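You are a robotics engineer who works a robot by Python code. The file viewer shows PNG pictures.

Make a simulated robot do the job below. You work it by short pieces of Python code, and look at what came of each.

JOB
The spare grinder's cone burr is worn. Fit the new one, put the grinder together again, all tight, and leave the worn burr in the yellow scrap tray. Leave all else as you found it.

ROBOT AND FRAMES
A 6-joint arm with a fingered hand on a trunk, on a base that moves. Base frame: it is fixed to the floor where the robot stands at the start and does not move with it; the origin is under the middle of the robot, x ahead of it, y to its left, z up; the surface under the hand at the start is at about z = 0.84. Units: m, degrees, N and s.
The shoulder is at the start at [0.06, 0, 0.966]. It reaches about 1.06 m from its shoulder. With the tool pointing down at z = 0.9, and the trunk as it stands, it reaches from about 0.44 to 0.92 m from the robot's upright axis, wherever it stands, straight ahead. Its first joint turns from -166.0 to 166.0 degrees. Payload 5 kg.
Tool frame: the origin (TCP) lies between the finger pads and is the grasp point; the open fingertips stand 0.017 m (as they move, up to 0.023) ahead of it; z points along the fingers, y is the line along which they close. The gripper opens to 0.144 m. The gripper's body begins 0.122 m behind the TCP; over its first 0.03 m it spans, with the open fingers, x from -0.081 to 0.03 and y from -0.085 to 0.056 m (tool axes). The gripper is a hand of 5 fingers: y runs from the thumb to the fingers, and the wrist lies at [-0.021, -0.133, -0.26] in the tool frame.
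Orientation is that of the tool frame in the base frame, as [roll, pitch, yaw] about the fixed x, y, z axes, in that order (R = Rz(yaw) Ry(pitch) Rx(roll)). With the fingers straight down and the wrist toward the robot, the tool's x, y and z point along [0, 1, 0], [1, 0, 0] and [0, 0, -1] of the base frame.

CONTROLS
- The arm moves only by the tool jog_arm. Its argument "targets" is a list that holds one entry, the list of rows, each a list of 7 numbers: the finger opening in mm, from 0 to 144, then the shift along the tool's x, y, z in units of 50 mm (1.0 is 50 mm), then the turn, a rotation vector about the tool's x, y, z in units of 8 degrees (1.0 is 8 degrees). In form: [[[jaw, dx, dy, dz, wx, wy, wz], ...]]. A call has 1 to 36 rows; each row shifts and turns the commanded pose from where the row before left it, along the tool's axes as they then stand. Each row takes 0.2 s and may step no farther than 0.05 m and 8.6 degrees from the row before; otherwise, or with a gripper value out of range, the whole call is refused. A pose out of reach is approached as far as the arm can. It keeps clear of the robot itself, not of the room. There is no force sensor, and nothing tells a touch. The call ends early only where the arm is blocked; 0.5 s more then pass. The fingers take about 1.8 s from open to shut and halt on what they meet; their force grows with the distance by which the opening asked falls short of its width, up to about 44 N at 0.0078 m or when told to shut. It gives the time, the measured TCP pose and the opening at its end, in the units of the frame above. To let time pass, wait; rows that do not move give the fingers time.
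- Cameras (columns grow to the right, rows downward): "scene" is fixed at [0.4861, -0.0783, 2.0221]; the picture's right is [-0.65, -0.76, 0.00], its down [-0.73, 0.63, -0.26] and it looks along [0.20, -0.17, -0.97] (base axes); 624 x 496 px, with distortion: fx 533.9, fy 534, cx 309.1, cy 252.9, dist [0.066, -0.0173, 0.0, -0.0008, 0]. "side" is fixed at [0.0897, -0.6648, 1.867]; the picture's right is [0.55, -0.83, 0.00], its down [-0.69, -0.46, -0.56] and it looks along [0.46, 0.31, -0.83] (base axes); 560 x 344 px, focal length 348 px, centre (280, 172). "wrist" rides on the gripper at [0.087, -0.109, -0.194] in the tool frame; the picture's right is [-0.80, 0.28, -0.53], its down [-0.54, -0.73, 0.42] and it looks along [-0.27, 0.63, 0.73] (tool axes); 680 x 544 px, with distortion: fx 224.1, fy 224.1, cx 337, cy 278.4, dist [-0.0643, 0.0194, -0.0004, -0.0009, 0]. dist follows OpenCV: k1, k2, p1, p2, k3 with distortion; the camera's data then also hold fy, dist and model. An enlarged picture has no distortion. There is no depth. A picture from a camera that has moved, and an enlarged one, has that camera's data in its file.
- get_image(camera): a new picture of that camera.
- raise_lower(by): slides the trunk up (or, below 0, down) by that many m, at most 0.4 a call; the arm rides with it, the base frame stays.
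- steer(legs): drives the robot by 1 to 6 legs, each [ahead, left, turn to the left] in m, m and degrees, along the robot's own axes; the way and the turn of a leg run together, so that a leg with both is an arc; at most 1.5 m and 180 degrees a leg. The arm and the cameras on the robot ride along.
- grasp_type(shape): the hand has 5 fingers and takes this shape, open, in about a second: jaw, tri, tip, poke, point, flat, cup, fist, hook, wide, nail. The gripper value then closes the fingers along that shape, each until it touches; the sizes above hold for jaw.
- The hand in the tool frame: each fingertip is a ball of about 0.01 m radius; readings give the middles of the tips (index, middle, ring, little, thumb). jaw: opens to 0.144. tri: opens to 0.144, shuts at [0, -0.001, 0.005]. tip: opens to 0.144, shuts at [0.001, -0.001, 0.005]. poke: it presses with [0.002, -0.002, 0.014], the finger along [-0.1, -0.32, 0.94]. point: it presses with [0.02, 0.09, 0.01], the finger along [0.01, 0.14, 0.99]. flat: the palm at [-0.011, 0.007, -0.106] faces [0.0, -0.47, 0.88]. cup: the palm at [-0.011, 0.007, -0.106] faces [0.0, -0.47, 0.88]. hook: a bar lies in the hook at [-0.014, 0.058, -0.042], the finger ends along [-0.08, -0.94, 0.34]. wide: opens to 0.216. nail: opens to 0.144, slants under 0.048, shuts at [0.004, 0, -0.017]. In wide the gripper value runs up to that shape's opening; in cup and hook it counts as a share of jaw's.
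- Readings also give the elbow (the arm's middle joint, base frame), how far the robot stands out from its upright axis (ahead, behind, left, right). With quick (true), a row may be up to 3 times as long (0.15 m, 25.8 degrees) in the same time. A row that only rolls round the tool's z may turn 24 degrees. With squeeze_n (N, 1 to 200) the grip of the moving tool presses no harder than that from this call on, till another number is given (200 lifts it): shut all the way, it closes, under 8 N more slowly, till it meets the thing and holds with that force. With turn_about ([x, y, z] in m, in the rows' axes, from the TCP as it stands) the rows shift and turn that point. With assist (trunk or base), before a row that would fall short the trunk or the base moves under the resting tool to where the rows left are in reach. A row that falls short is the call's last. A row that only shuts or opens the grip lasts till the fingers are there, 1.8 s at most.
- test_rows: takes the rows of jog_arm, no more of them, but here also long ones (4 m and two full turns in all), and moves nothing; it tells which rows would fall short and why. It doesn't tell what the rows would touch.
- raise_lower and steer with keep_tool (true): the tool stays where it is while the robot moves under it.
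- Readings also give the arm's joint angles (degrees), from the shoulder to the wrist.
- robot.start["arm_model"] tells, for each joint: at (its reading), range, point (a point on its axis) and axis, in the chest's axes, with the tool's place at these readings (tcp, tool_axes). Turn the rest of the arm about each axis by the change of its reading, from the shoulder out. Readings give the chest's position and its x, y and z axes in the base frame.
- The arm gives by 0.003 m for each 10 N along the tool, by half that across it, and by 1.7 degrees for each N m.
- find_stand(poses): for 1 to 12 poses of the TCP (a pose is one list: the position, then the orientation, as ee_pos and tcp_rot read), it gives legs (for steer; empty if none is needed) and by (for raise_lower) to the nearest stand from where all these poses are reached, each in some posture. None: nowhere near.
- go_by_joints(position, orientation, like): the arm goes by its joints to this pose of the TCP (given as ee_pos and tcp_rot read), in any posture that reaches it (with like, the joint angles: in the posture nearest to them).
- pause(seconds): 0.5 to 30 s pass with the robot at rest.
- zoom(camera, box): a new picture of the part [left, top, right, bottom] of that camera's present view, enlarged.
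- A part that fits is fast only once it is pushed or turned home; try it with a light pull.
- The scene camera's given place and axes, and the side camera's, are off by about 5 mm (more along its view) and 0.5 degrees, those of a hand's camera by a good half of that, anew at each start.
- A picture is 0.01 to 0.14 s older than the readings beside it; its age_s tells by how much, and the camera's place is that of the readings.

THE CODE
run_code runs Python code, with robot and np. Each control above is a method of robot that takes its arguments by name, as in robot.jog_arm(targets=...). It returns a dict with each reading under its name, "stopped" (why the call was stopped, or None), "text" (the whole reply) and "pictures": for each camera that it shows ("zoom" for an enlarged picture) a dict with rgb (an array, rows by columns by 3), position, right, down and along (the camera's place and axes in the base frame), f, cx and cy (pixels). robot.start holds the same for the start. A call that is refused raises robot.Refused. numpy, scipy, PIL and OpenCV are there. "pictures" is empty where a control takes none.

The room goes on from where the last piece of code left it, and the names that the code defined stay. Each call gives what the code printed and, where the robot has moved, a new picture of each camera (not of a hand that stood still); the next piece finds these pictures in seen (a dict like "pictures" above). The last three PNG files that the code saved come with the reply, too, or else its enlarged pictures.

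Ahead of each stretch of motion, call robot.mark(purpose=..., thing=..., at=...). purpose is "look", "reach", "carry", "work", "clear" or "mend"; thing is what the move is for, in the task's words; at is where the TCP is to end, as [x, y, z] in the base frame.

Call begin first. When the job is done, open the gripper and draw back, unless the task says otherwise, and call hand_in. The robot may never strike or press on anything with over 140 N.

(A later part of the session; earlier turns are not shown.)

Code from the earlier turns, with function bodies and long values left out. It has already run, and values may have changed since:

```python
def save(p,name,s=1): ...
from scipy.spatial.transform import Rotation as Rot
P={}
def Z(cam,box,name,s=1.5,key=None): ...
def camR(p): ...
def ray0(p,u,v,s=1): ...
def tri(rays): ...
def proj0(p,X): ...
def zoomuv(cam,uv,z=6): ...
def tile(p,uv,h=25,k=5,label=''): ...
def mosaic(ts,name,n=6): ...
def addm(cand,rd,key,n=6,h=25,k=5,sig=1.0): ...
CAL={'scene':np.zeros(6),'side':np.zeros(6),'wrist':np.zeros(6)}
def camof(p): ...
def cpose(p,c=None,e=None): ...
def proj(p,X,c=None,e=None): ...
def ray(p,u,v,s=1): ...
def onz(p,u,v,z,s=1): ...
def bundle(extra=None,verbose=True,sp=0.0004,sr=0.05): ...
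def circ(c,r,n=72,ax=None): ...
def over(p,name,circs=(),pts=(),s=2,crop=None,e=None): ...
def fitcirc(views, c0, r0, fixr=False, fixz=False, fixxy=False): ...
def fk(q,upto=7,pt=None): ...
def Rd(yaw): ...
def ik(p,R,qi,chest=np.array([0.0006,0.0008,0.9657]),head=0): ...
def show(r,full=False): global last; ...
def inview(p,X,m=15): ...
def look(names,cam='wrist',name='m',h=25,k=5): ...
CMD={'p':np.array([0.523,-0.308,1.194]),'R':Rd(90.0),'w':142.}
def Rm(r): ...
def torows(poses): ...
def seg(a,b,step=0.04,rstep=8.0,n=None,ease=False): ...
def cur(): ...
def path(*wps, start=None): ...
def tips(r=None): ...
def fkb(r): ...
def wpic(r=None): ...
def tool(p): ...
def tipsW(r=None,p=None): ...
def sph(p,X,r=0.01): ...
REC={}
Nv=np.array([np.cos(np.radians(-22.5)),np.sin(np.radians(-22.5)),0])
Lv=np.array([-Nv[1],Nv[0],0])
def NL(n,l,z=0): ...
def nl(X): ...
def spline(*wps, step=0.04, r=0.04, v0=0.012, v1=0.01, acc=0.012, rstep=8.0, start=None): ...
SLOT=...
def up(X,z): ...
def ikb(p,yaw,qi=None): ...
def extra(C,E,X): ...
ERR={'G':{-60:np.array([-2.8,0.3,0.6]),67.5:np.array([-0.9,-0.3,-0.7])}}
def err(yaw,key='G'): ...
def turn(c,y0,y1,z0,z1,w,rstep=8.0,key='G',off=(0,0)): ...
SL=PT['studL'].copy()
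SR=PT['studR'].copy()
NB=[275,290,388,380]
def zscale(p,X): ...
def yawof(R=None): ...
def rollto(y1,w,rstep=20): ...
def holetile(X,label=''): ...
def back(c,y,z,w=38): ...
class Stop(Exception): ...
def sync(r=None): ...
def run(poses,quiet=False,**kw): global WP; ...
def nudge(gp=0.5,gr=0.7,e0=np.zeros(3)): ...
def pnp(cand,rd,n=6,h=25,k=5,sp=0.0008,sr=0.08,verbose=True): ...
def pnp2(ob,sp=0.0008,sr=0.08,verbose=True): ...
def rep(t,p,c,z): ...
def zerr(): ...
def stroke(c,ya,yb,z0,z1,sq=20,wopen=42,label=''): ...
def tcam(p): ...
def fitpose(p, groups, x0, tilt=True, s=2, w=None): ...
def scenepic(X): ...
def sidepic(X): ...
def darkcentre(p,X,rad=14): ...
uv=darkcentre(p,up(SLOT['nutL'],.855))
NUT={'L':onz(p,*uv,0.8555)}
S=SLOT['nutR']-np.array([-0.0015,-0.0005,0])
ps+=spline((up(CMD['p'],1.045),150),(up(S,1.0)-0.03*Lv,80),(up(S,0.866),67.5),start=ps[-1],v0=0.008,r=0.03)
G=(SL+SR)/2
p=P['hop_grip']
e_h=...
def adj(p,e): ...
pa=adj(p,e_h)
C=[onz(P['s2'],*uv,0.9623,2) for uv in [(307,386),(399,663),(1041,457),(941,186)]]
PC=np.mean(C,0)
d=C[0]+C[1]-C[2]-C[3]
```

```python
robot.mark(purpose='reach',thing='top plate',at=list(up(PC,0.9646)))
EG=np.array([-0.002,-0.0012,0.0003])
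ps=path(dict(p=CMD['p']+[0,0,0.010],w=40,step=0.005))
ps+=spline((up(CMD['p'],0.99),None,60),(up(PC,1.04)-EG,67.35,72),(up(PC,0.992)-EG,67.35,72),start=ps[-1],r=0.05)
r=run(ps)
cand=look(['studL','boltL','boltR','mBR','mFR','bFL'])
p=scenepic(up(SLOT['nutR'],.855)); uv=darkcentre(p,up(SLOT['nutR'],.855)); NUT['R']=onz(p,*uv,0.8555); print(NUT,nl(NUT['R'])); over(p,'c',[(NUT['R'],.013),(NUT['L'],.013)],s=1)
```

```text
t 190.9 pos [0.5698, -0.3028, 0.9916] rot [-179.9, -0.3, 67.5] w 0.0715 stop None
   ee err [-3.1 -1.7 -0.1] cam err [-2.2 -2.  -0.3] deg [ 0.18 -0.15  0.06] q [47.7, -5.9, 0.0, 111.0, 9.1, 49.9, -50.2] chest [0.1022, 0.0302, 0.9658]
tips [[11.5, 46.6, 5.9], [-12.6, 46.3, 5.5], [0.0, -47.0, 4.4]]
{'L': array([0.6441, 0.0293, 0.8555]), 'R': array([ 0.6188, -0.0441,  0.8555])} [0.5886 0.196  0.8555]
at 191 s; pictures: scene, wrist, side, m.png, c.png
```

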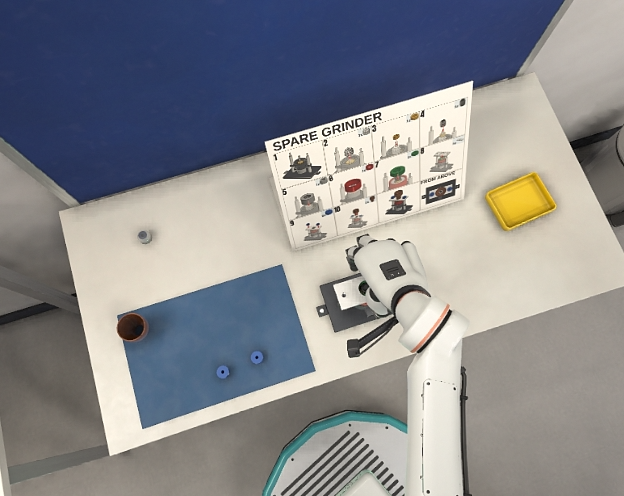

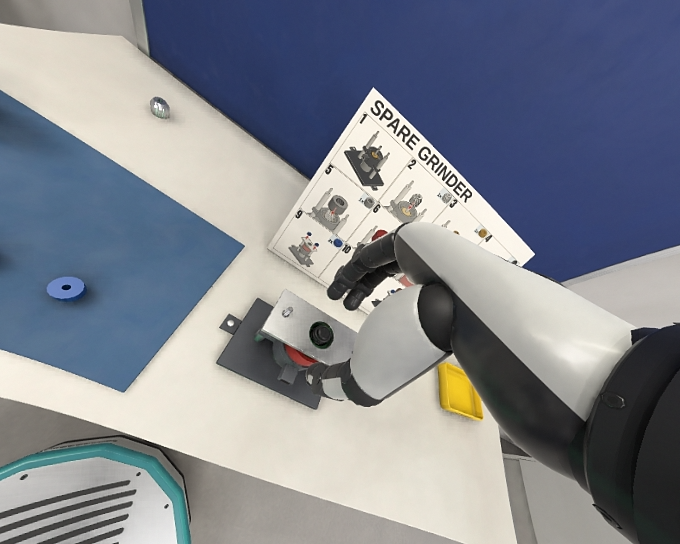

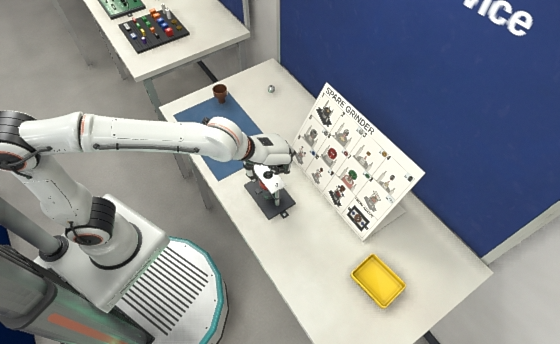

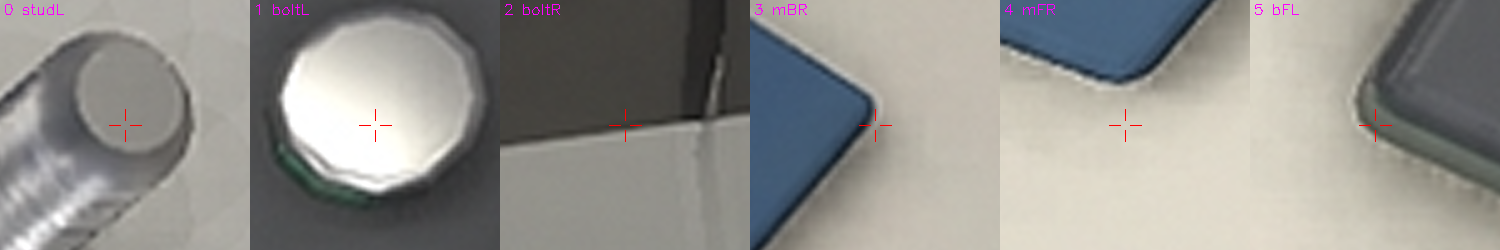

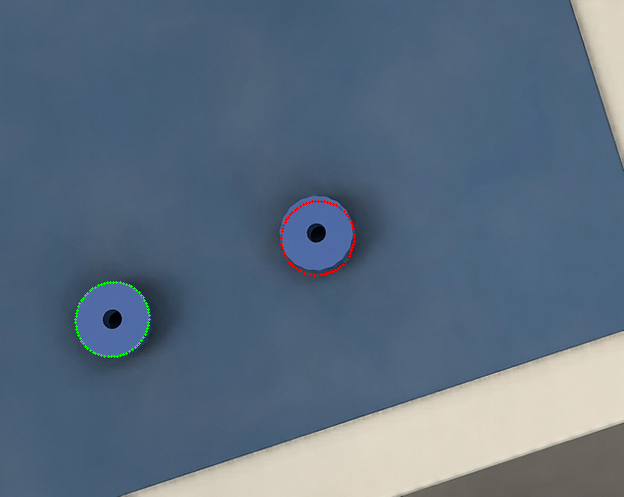

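```python
NUT['R']=onz(p,316.5,233,0.8555); print(nl(NUT['R']))
e,tp,tR=pnp(cand,[(130,96),(379,101),None,(880,104),(1129,88),(1374,101)])
D=tp-CMD['p']; print(D)
CMD['p']=CMD['p']+np.array([D[0],D[1],0]); ERR['G']={-70:np.array([-0.7,1.3,0.6]),0:np.array([0,0.8,0.3]),67.5:np.array([0,0,0.]),160:np.array([-0.3,0.3,0.3])}
r=run(path(dict(p=up(PC,0.9646),yaw=67.3,w=66,step=0.009)))
r=run(path(dict(w=0,n=1)),squeeze_n=14)
WB=[255,280,375,390]
p=Z('wrist',WB,'a',2,key='plate_grip'); p=Z('side',[235,150,305,200],'b',2,key='x')
```

```text
[0.5902 0.1959 0.8555]
pnp res 0.8 e [-0.74 -0.07 -0.4 ] [-0.02  0.06  0.05] tool [ 0.5699 -0.3032  0.991 ] err [-3.   -2.07 -0.74] [ 0.16 -0.09  0.1 ]
[-0.003  -0.0021 -0.0007]
t 192.0 pos [0.5705, -0.3008, 0.9654] rot [-180.0, -0.2, 67.5] w 0.0657 stop None
   ee err [-0.4  1.5  0.8] cam err [-0.9  1.6  1. ] deg [0.11 0.01 0.04] q [47.4, -5.2, 0.0, 114.0, 11.8, 45.8, -50.9] chest [0.1022, 0.0302, 0.9658]
tips [[11.9, 42.4, 6.0], [-12.2, 42.6, 6.7], [0.1, -43.4, 3.5]]
t 193.5 pos [0.5709, -0.301, 0.9653] rot [-180.0, -0.2, 67.5] w 0.0499 stop None
   ee err [0.  1.3 0.7] cam err [-0.5  1.4  1. ] deg [ 0.08 -0.02  0.03] q [47.4, -5.2, 0.0, 114.0, 11.8, 45.7, -50.8] chest [0.1024, 0.0301, 0.9657]
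tips [[11.2, 34.9, 6.2], [-13.5, 35.1, 6.3], [0.1, -34.3, 4.3]]
at 193 s; pictures: scene, wrist, side, a.png, b.png
```

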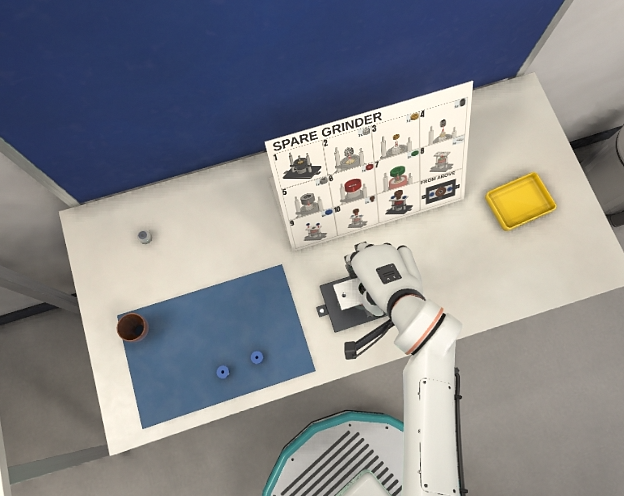

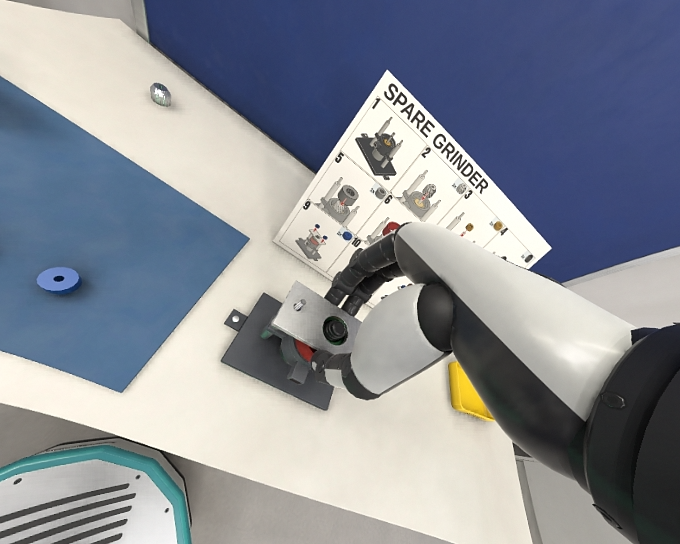

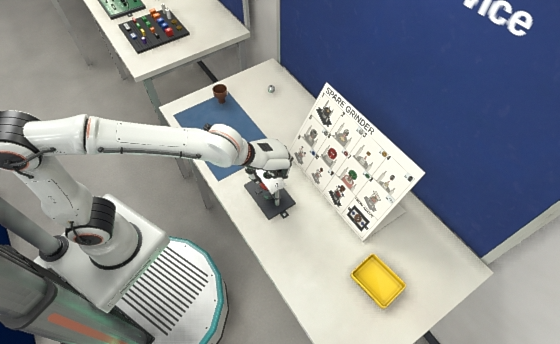

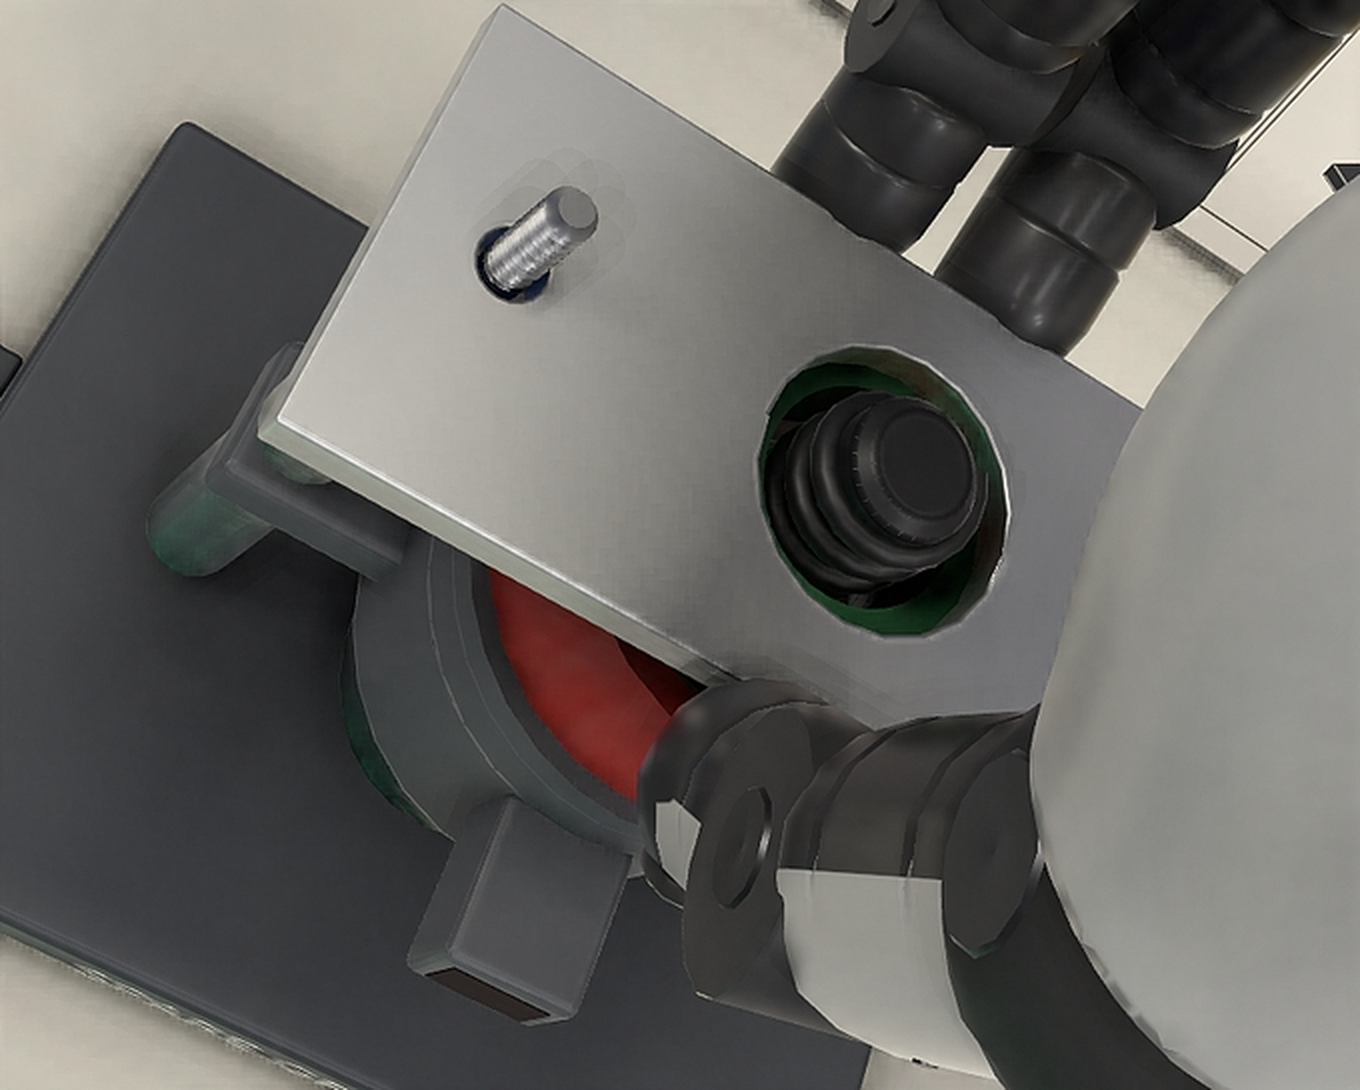

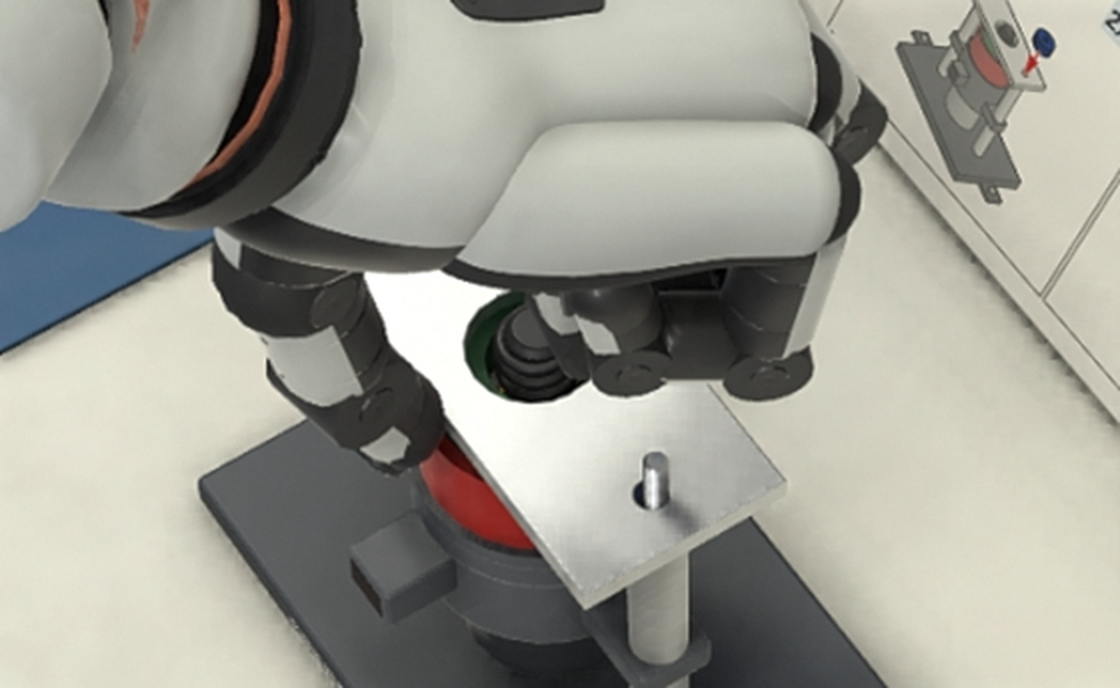

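```python
REC['plate']={'grip':cur(),'pic':P['plate_grip']}
robot.mark(purpose='carry',thing='top plate (off the studs)',at=list(up(PC,0.992)))
p0=CMD['p']+0.0007*Nv
r=run(path(dict(p=up(p0,0.9686),n=1),dict(p=up(p0,0.992),step=0.006)))
p=Z('wrist',WB,'a',2,key='plate_up'); p=Z('side',[235,145,305,195],'b',2,key='x')
```

```text
t 194.8 pos [0.5707, -0.3008, 0.9938] rot [179.9, -0.2, 67.5] w 0.0489 stop None
   ee err [-0.8  1.8  1.8] cam err [-0.1  1.1  1.4] deg [ 0.08 -0.06  0.11] q [47.4, -6.0, 0.0, 110.9, 8.8, 50.0, -49.7] chest [0.1022, 0.0302, 0.9658]
tips [[11.2, 34.9, 6.2], [-12.1, 35.1, 5.8], [0.1, -34.3, 4.3]]
at 195 s; pictures: scene, wrist, side, a.png, b.png
```

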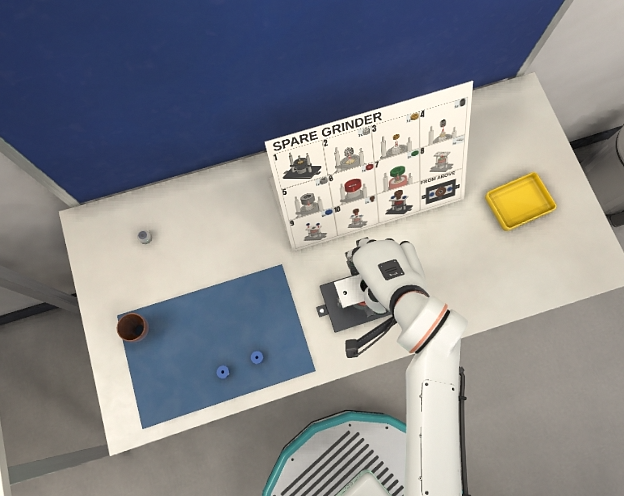

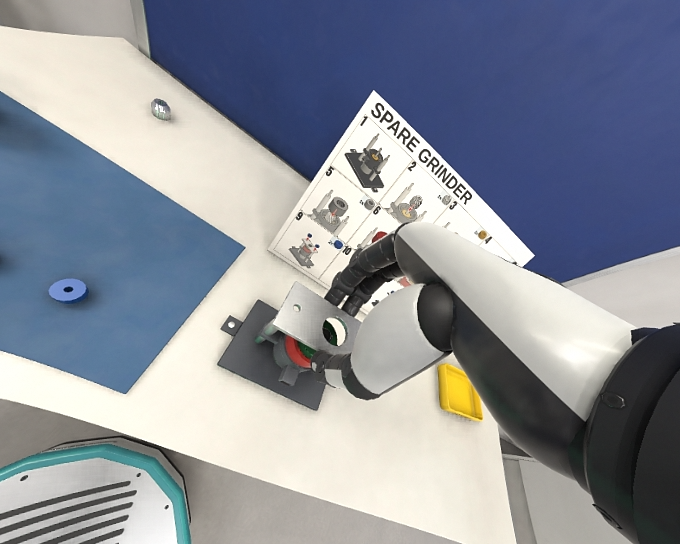

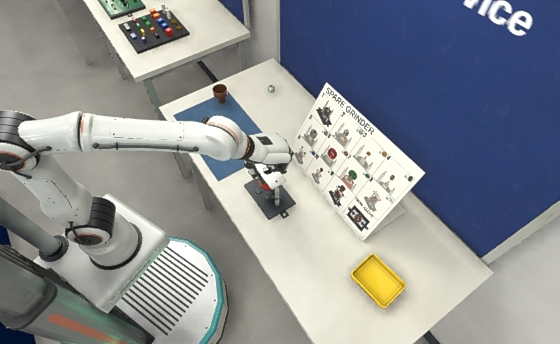

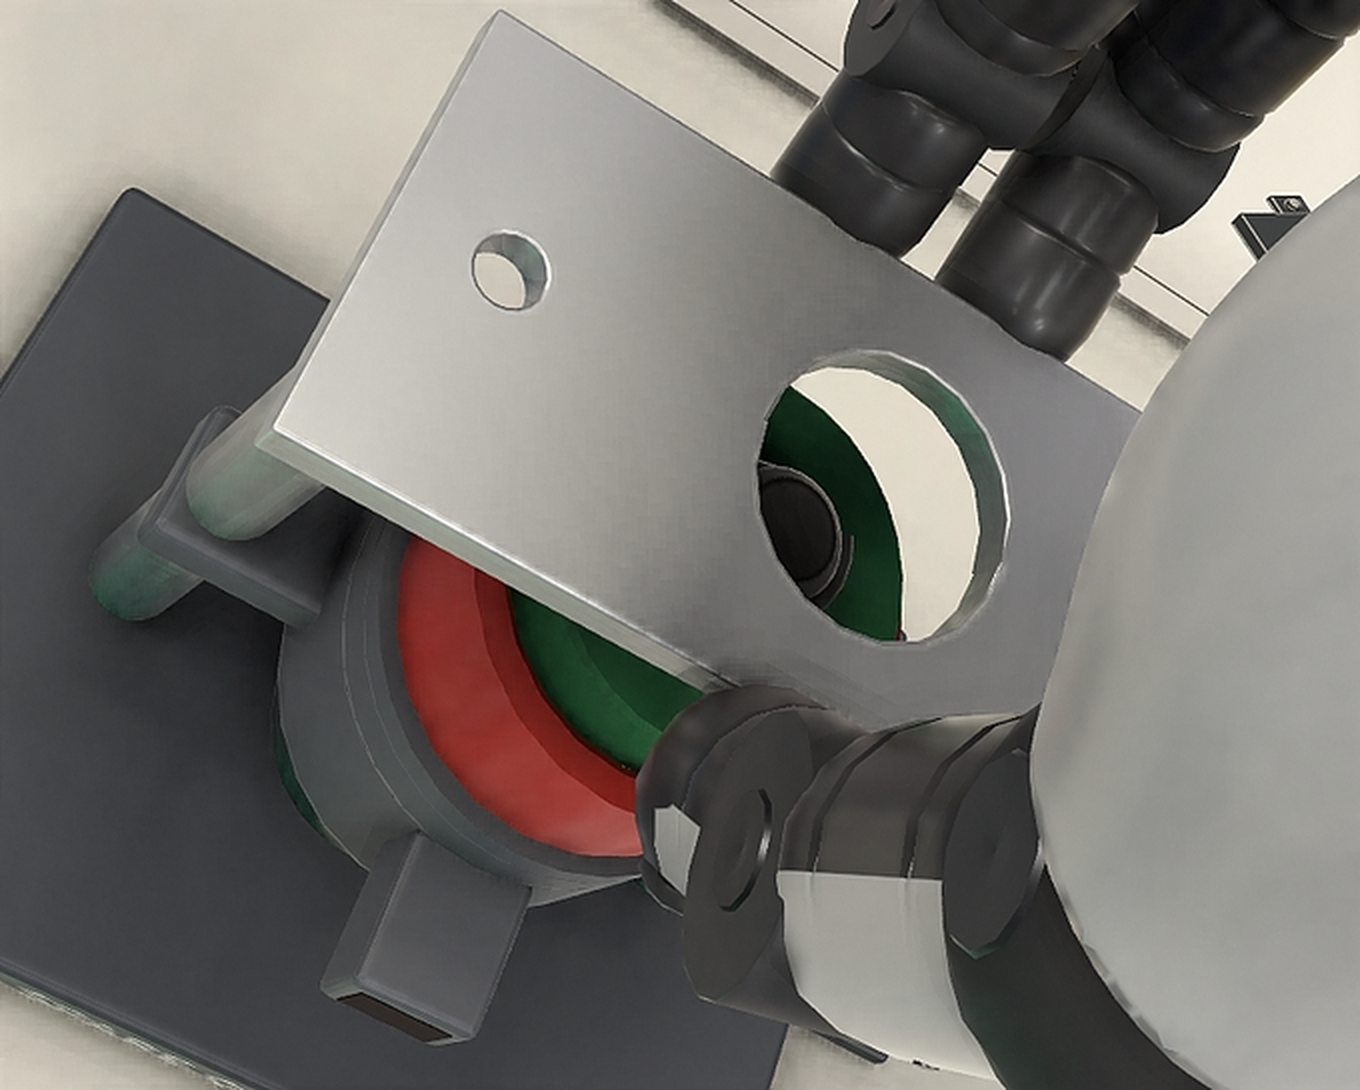

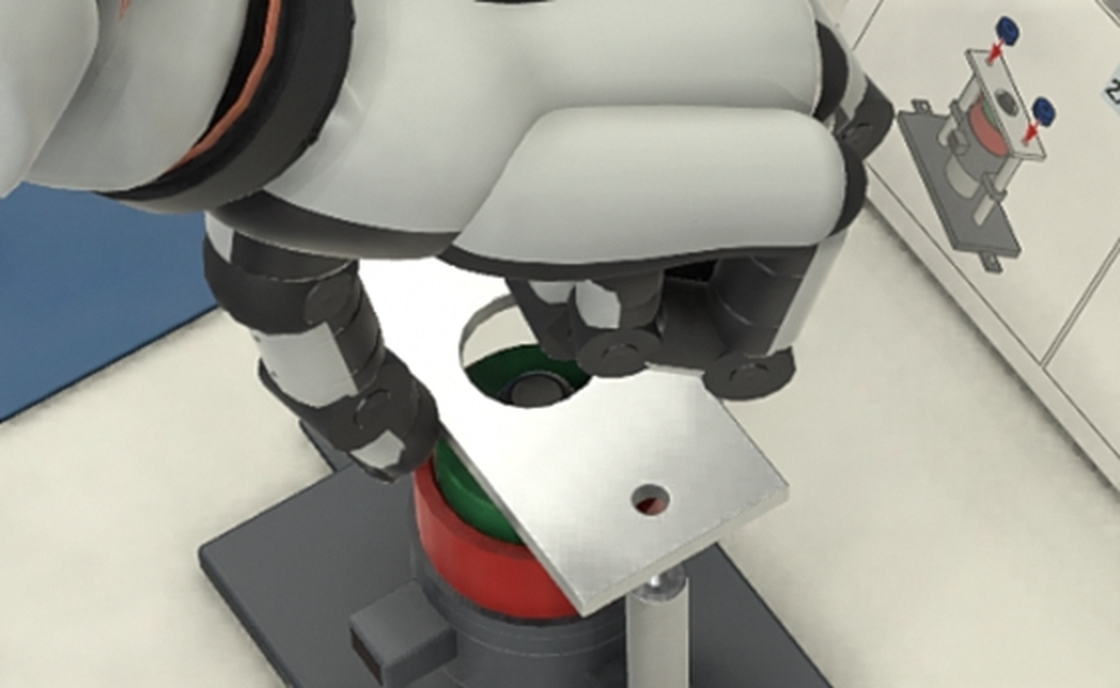

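```python
M=(NUT['L']+NUT['R'])/2; SLOT['plate']=M
robot.mark(purpose='carry',thing='top plate (onto the two nuts on the mat)',at=list(up(M,0.8635)))
r=run(spline((up(CMD['p'],1.035),),(up(M,0.99),),(up(M,0.872),),r=0.04))
p=Z('wrist',WB,None,key='x'); over(p,'a',[(NUT['L'],.013),(NUT['R'],.013)],s=1.5)
p=Z('scene',[310,250,414,340],'b',2,key='s3')
p=Z('side',[235,150,305,200],'c',2,key='d3')
```

```text
t 198.4 pos [0.631, -0.0075, 0.8732] rot [180.0, 0.0, 67.3] w 0.049 stop None
   ee err [-1.2  0.3  1.2] cam err [-1.3  1.8  2. ] deg [-0.11 -0.03  0.09] q [1.0, -11.3, 0.0, 133.5, -38.2, 30.1, 38.0] chest [0.1028, 0.029, 0.9659]
tips [[11.3, 34.3, 5.4], [-12.1, 34.2, 5.1], [0.1, -34.3, 4.3]]
at 198 s; pictures: scene, wrist, side, a.png, b.png, c.png
```

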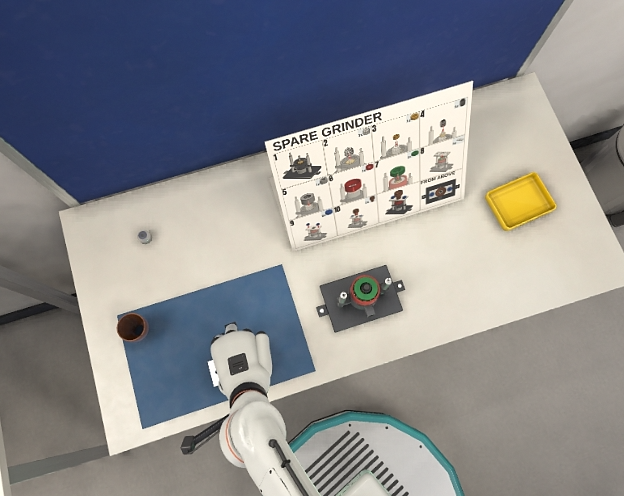

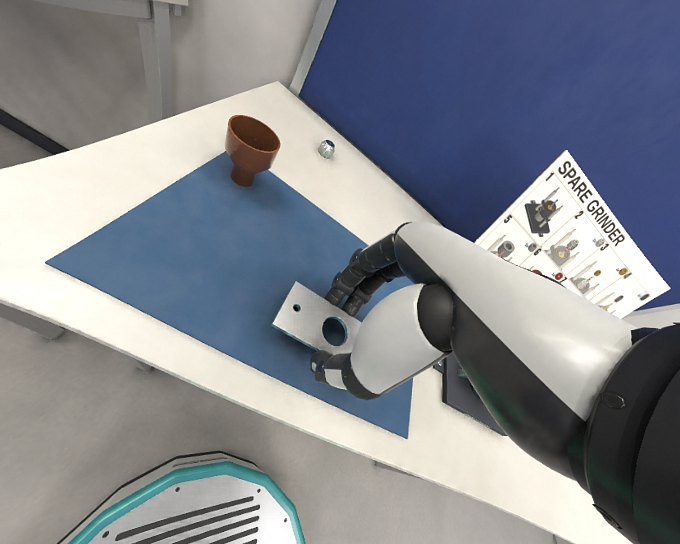

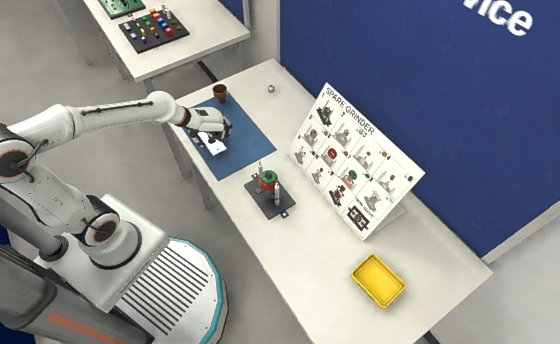

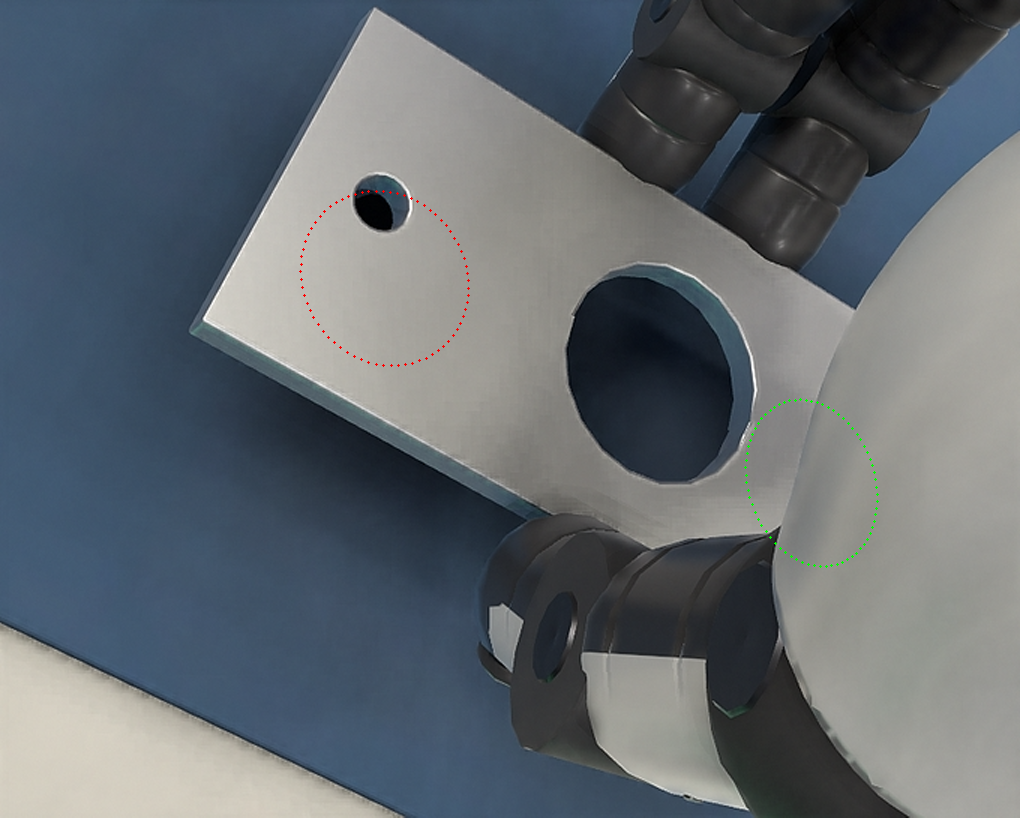

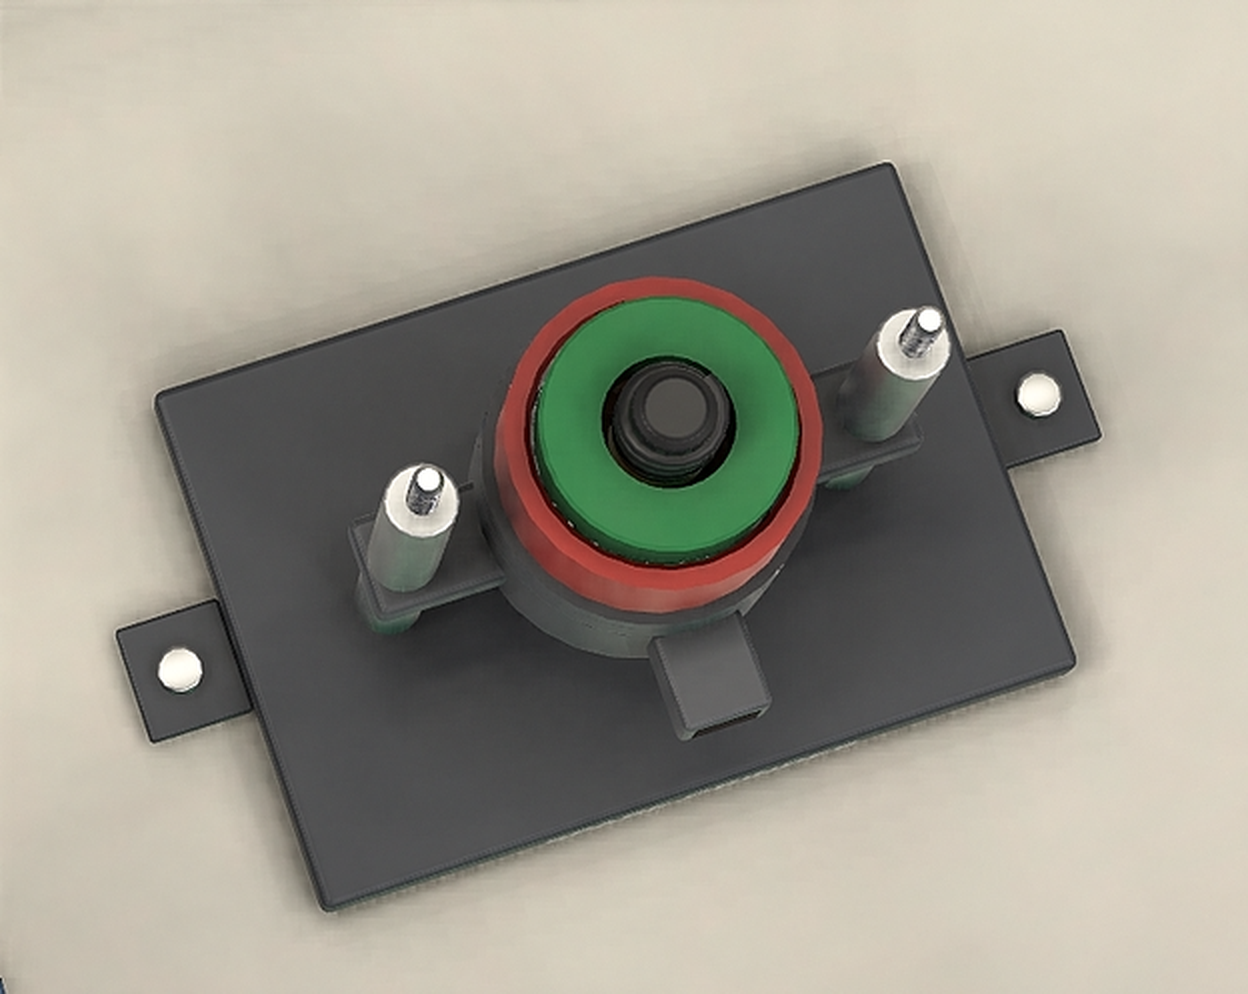

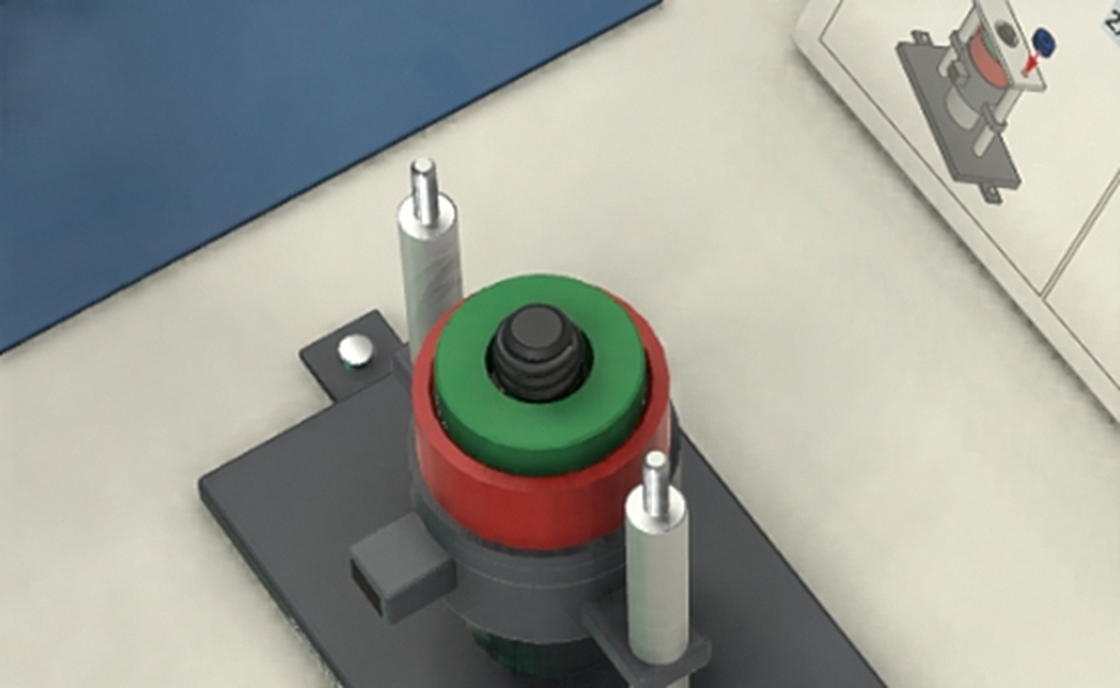

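```python
r=run(path(dict(p=up(M+0.0015*Nv,0.8615),step=0.004)))
p=Z('wrist',WB,None,key='x'); i1=over(p,None,s=1)
r=run(path(dict(w=54,n=1),dict(w=68,n=1)))
REC['plate'].update(put=cur())
p=Z('wrist',WB,None,key='plate_mat'); mosaic([i1,over(p,None,s=1)],'m.png',2)
s3,d3=P['s3'],P['d3']
print('green out',fitcirc([(s3,[(668,296),(797,420),(670,551),(540,425),(580,330),(760,512)],2),(d3,[(540,274),(436,362),(645,362),(540,451)],2)],[G[0],G[1],.957],.024))
print('green in',fitcirc([(s3,[(668,357),(736,420),(670,488),(602,425)],2),(d3,[(486,360),(594,360),(540,404)],2)],[G[0],G[1],.957],.012))
print('red out',fitcirc([(s3,[(662,276),(822,430),(665,591),(503,432)],2),(d3,[(413,385),(669,380),(540,492)],2)],[G[0],G[1],.947],.03))
print('red in',fitcirc([(s3,[(528,432),(665,566),(802,432)],2),(d3,[(430,385),(652,385),(540,477)],2)],[G[0],G[1],.947],.025))
print('post',tri([ray(s3,913,344,2),ray(d3,657,508,2)]),tri([ray(s3,421,502,2),ray(d3,428,213,2)]))
```

```text
t 199.3 pos [0.633, -0.0062, 0.8655] rot [179.9, 0.0, 67.4] w 0.049 stop None
   ee err [-0.6  2.2  4. ] cam err [0.4 1.6 3.5] deg [ 0.04 -0.17  0.12] q [1.0, -10.1, 0.0, 133.9, -39.5, 28.4, 40.3] chest [0.1026, 0.029, 0.966]
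tips [[12.1, 33.7, 5.0], [-12.1, 34.2, 5.1], [0.3, -36.2, 3.1]]
t 201.1 pos [0.633, -0.0072, 0.863] rot [180.0, 0.0, 67.3] w 0.0666 stop None
   ee err [-0.6  1.2  1.5] cam err [0.7 1.8 0.9] deg [-0.01 -0.11  0.1 ] q [1.0, -10.0, 0.0, 134.1, -39.8, 28.2, 40.7] chest [0.1028, 0.029, 0.9659]
tips [[11.9, 43.6, 6.1], [-11.9, 44.6, 6.9], [0.1, -45.3, 5.0]]
green out (array([ 0.572 , -0.3031,  0.9547]), np.float64(0.023808531368738253), np.float64(0.40808424271223875))
green in (array([ 0.5719, -0.303 ,  0.9559]), np.float64(0.012301318293736062), np.float64(0.0815760793202603))
red out (array([ 0.572 , -0.303 ,  0.9458]), np.float64(0.029585036816857598), np.float64(0.23212161044917912))
red in (array([ 0.5717, -0.3033,  0.9463]), np.float64(0.025405471789947273), np.float64(0.23145905613311188))
post (array([ 0.5536, -0.3473,  0.9555]), [np.float64(0.0), np.float64(0.0)]) (array([ 0.5905, -0.2585,  0.9565]), [np.float64(0.3), np.float64(0.3)])
at 201 s; pictures: scene, wrist, side, m.png
```

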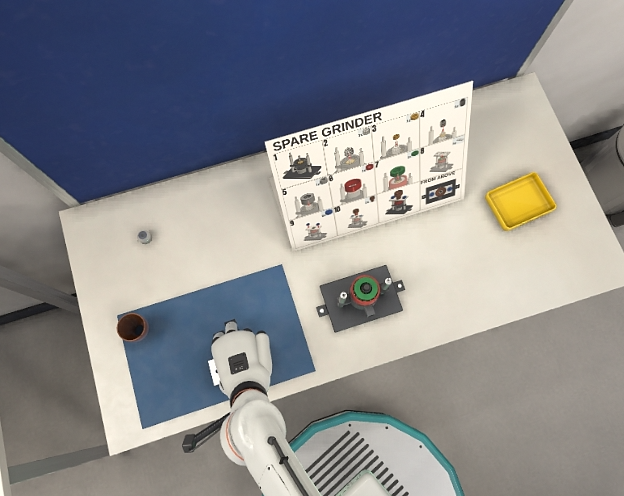

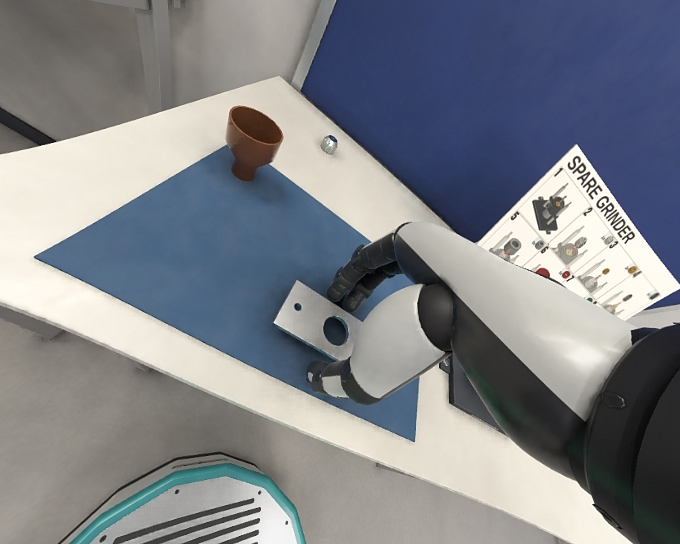

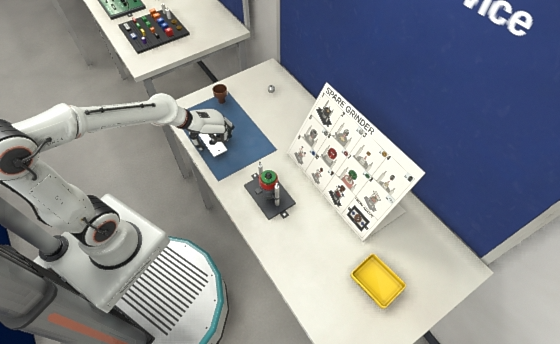

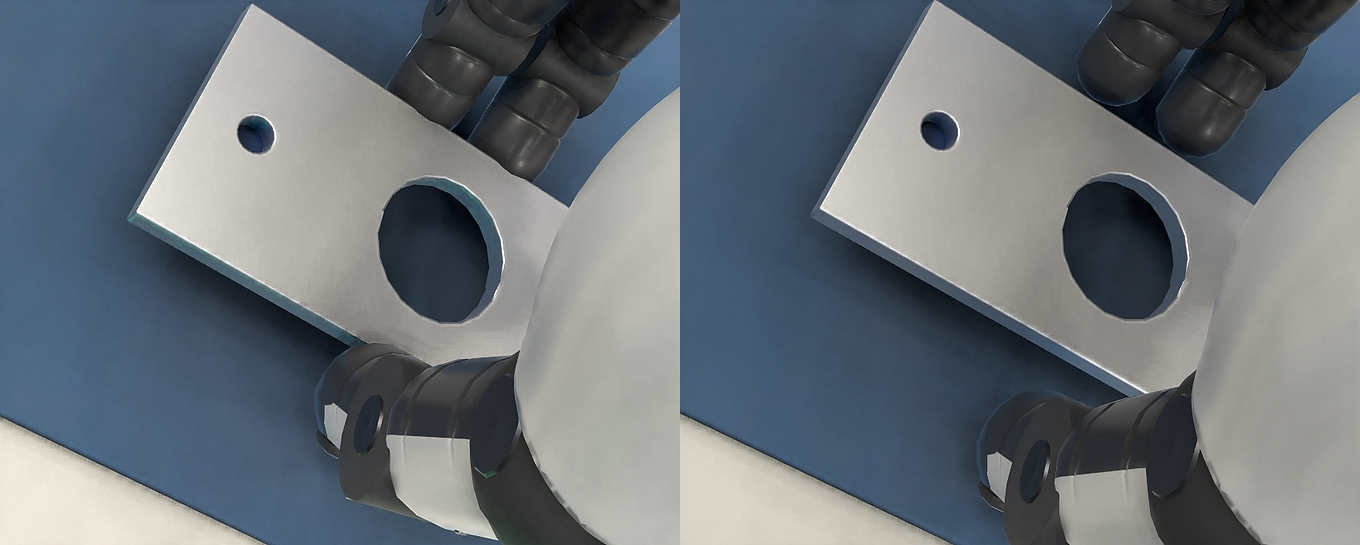

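```python
CMD['p']=CMD['p']+[0,0.001,0.001]
def goto(X,z,w,yaw=67.5,zhi=1.03,lift=0.012,w0=None,**kw):
    ps=path(dict(p=CMD['p']+[0,0,lift],step=0.006,**({'w':w0} if w0 else {}))) if lift else []
    a=ps[-1] if ps else cur()
    za=max(zhi-0.04,a[0][2]+0.02) if a[0][2]<0.9 else max(zhi,a[0][2]+0.02)
    zb=zhi if z>0.91 else zhi-0.04
    ps+=spline((up(a[0],za),),(up(X,zb),yaw,w),(up(X,z),yaw,w),start=a,r=0.045,**kw)
    return run(ps)
robot.mark(purpose='reach',thing='green ring',at=list(up(G,0.9605)))
r=goto(G,0.975,64)
r=run(path(dict(p=up(G,0.9605),w=62,step=0.005)))
p=Z('wrist',WB,None,key='x'); over(p,'a',[(up(G,.9558),.024),(up(G,.946),.0296)]+[sph(p,X) for X in tipsW()],s=1.5)
p=Z('side',[235,150,305,200],None,key='x'); over(p,'b',[sph(p,X) for X in tipsW()],s=2)
```

```text
t 205.0 pos [0.5705, -0.3035, 0.9779] rot [180.0, 0.0, 67.3] w 0.0643 stop None
   ee err [-1.4 -0.5  2.9] cam err [0.1 0.3 0.8] deg [ 0.   -0.1  -0.07] q [47.4, -5.4, 0.0, 112.7, 10.4, 47.2, -50.1] chest [0.1017, 0.0299, 0.9639]
tips [[12.4, 42.0, 6.0], [-11.9, 42.1, 5.6], [0.1, -44.5, 5.1]]
t 205.9 pos [0.5729, -0.3016, 0.9606] rot [180.0, 0.0, 67.4] w 0.0625 stop None
   ee err [1.  1.4 0.1] cam err [0.3 0.2 1.1] deg [-0.07 -0.08 -0.17] q [47.3, -4.9, 0.0, 114.2, 12.0, 45.0, -50.7] chest [0.1017, 0.0299, 0.9638]
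tips [[11.9, 40.7, 6.3], [-12.0, 41.1, 5.5], [-0.1, -42.7, 5.0]]
at 206 s; pictures: scene, wrist, side, a.png, b.png
```

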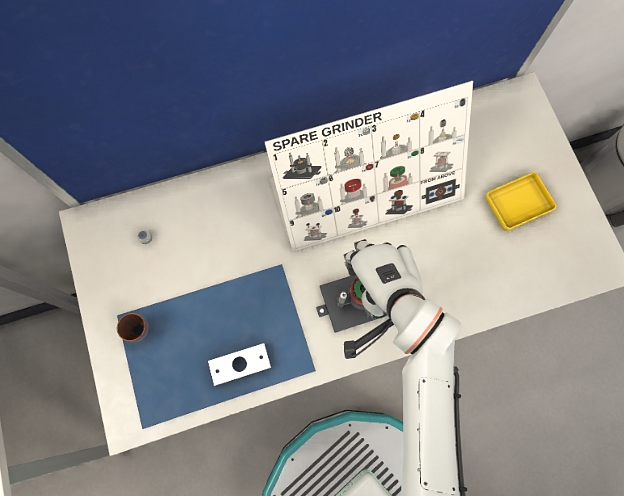

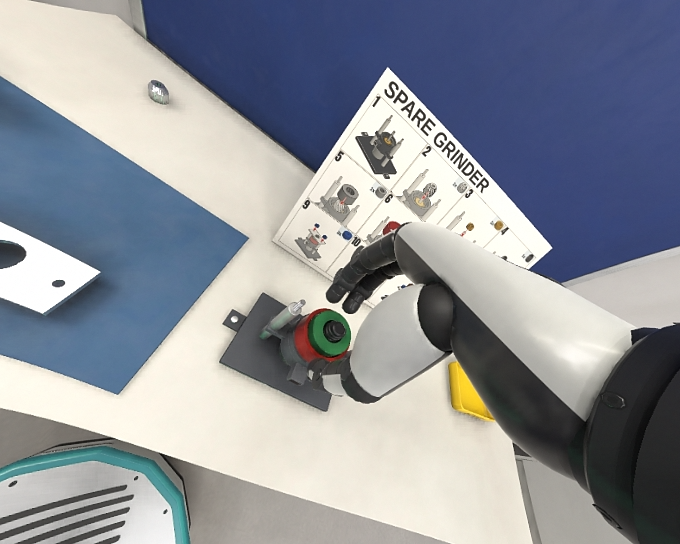

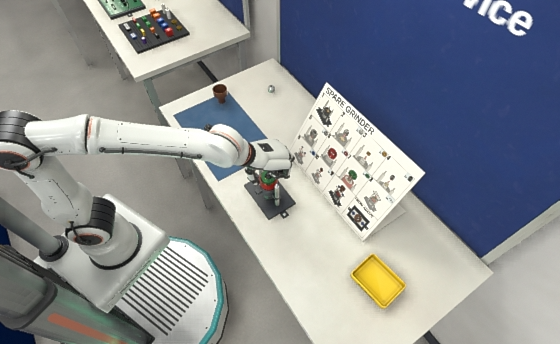

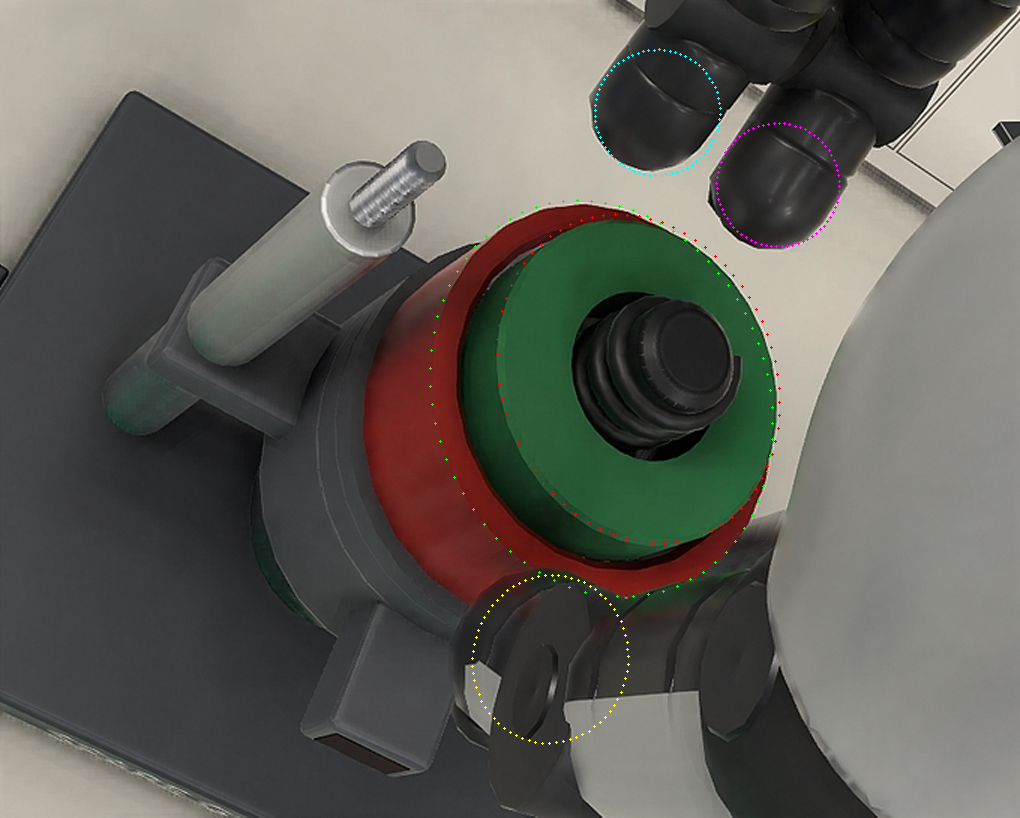

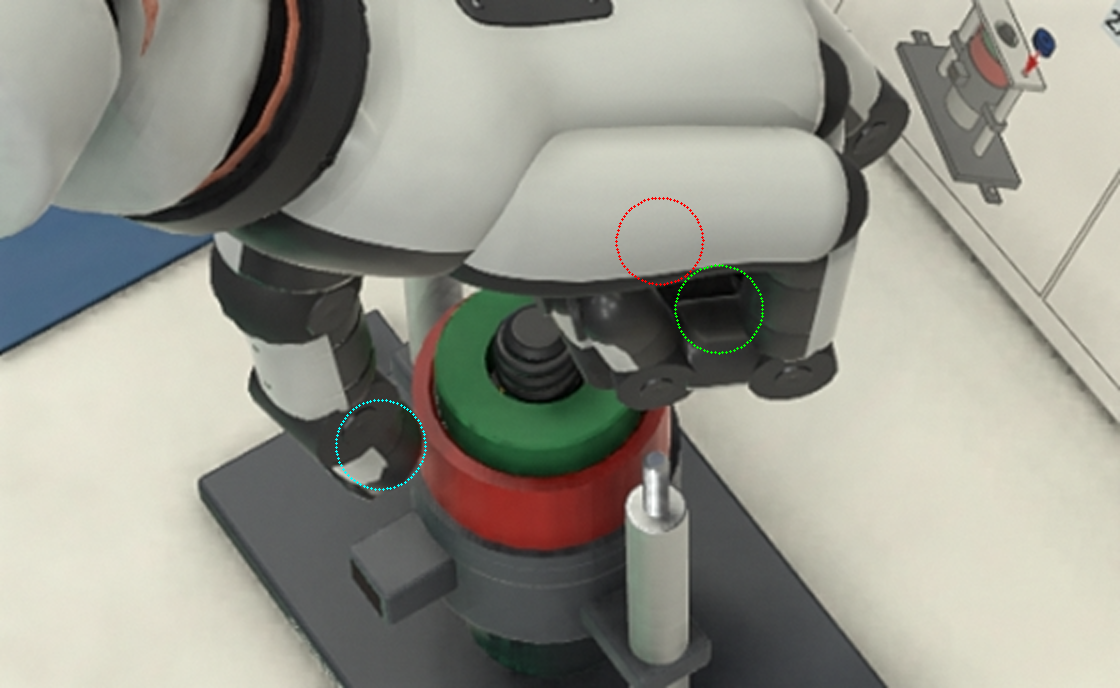

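```python
r=run(path(dict(w=0,n=1)),squeeze_n=10)
p=Z('wrist',WB,None,key='green_grip'); over(p,'a',[(up(G,.9558),.024),(up(G,.946),.0296)],s=1.5)
p=Z('side',[235,150,305,200],None,key='x'); over(p,'b',[sph(p,X) for X in tipsW()],s=2)
```

```text
t 207.2 pos [0.573, -0.3017, 0.9609] rot [180.0, 0.0, 67.3] w 0.042 stop None
   ee err [1.1 1.3 0.4] cam err [0.3 0.1 1.4] deg [-0.07 -0.08 -0.2 ] q [47.3, -4.9, 0.0, 114.2, 11.9, 45.0, -50.6] chest [0.1017, 0.0299, 0.9638]
tips [[13.7, 29.9, 5.1], [-11.9, 31.0, 5.1], [0.1, -32.0, 3.6]]
at 208 s; pictures: scene, wrist, side, a.png, b.png
```

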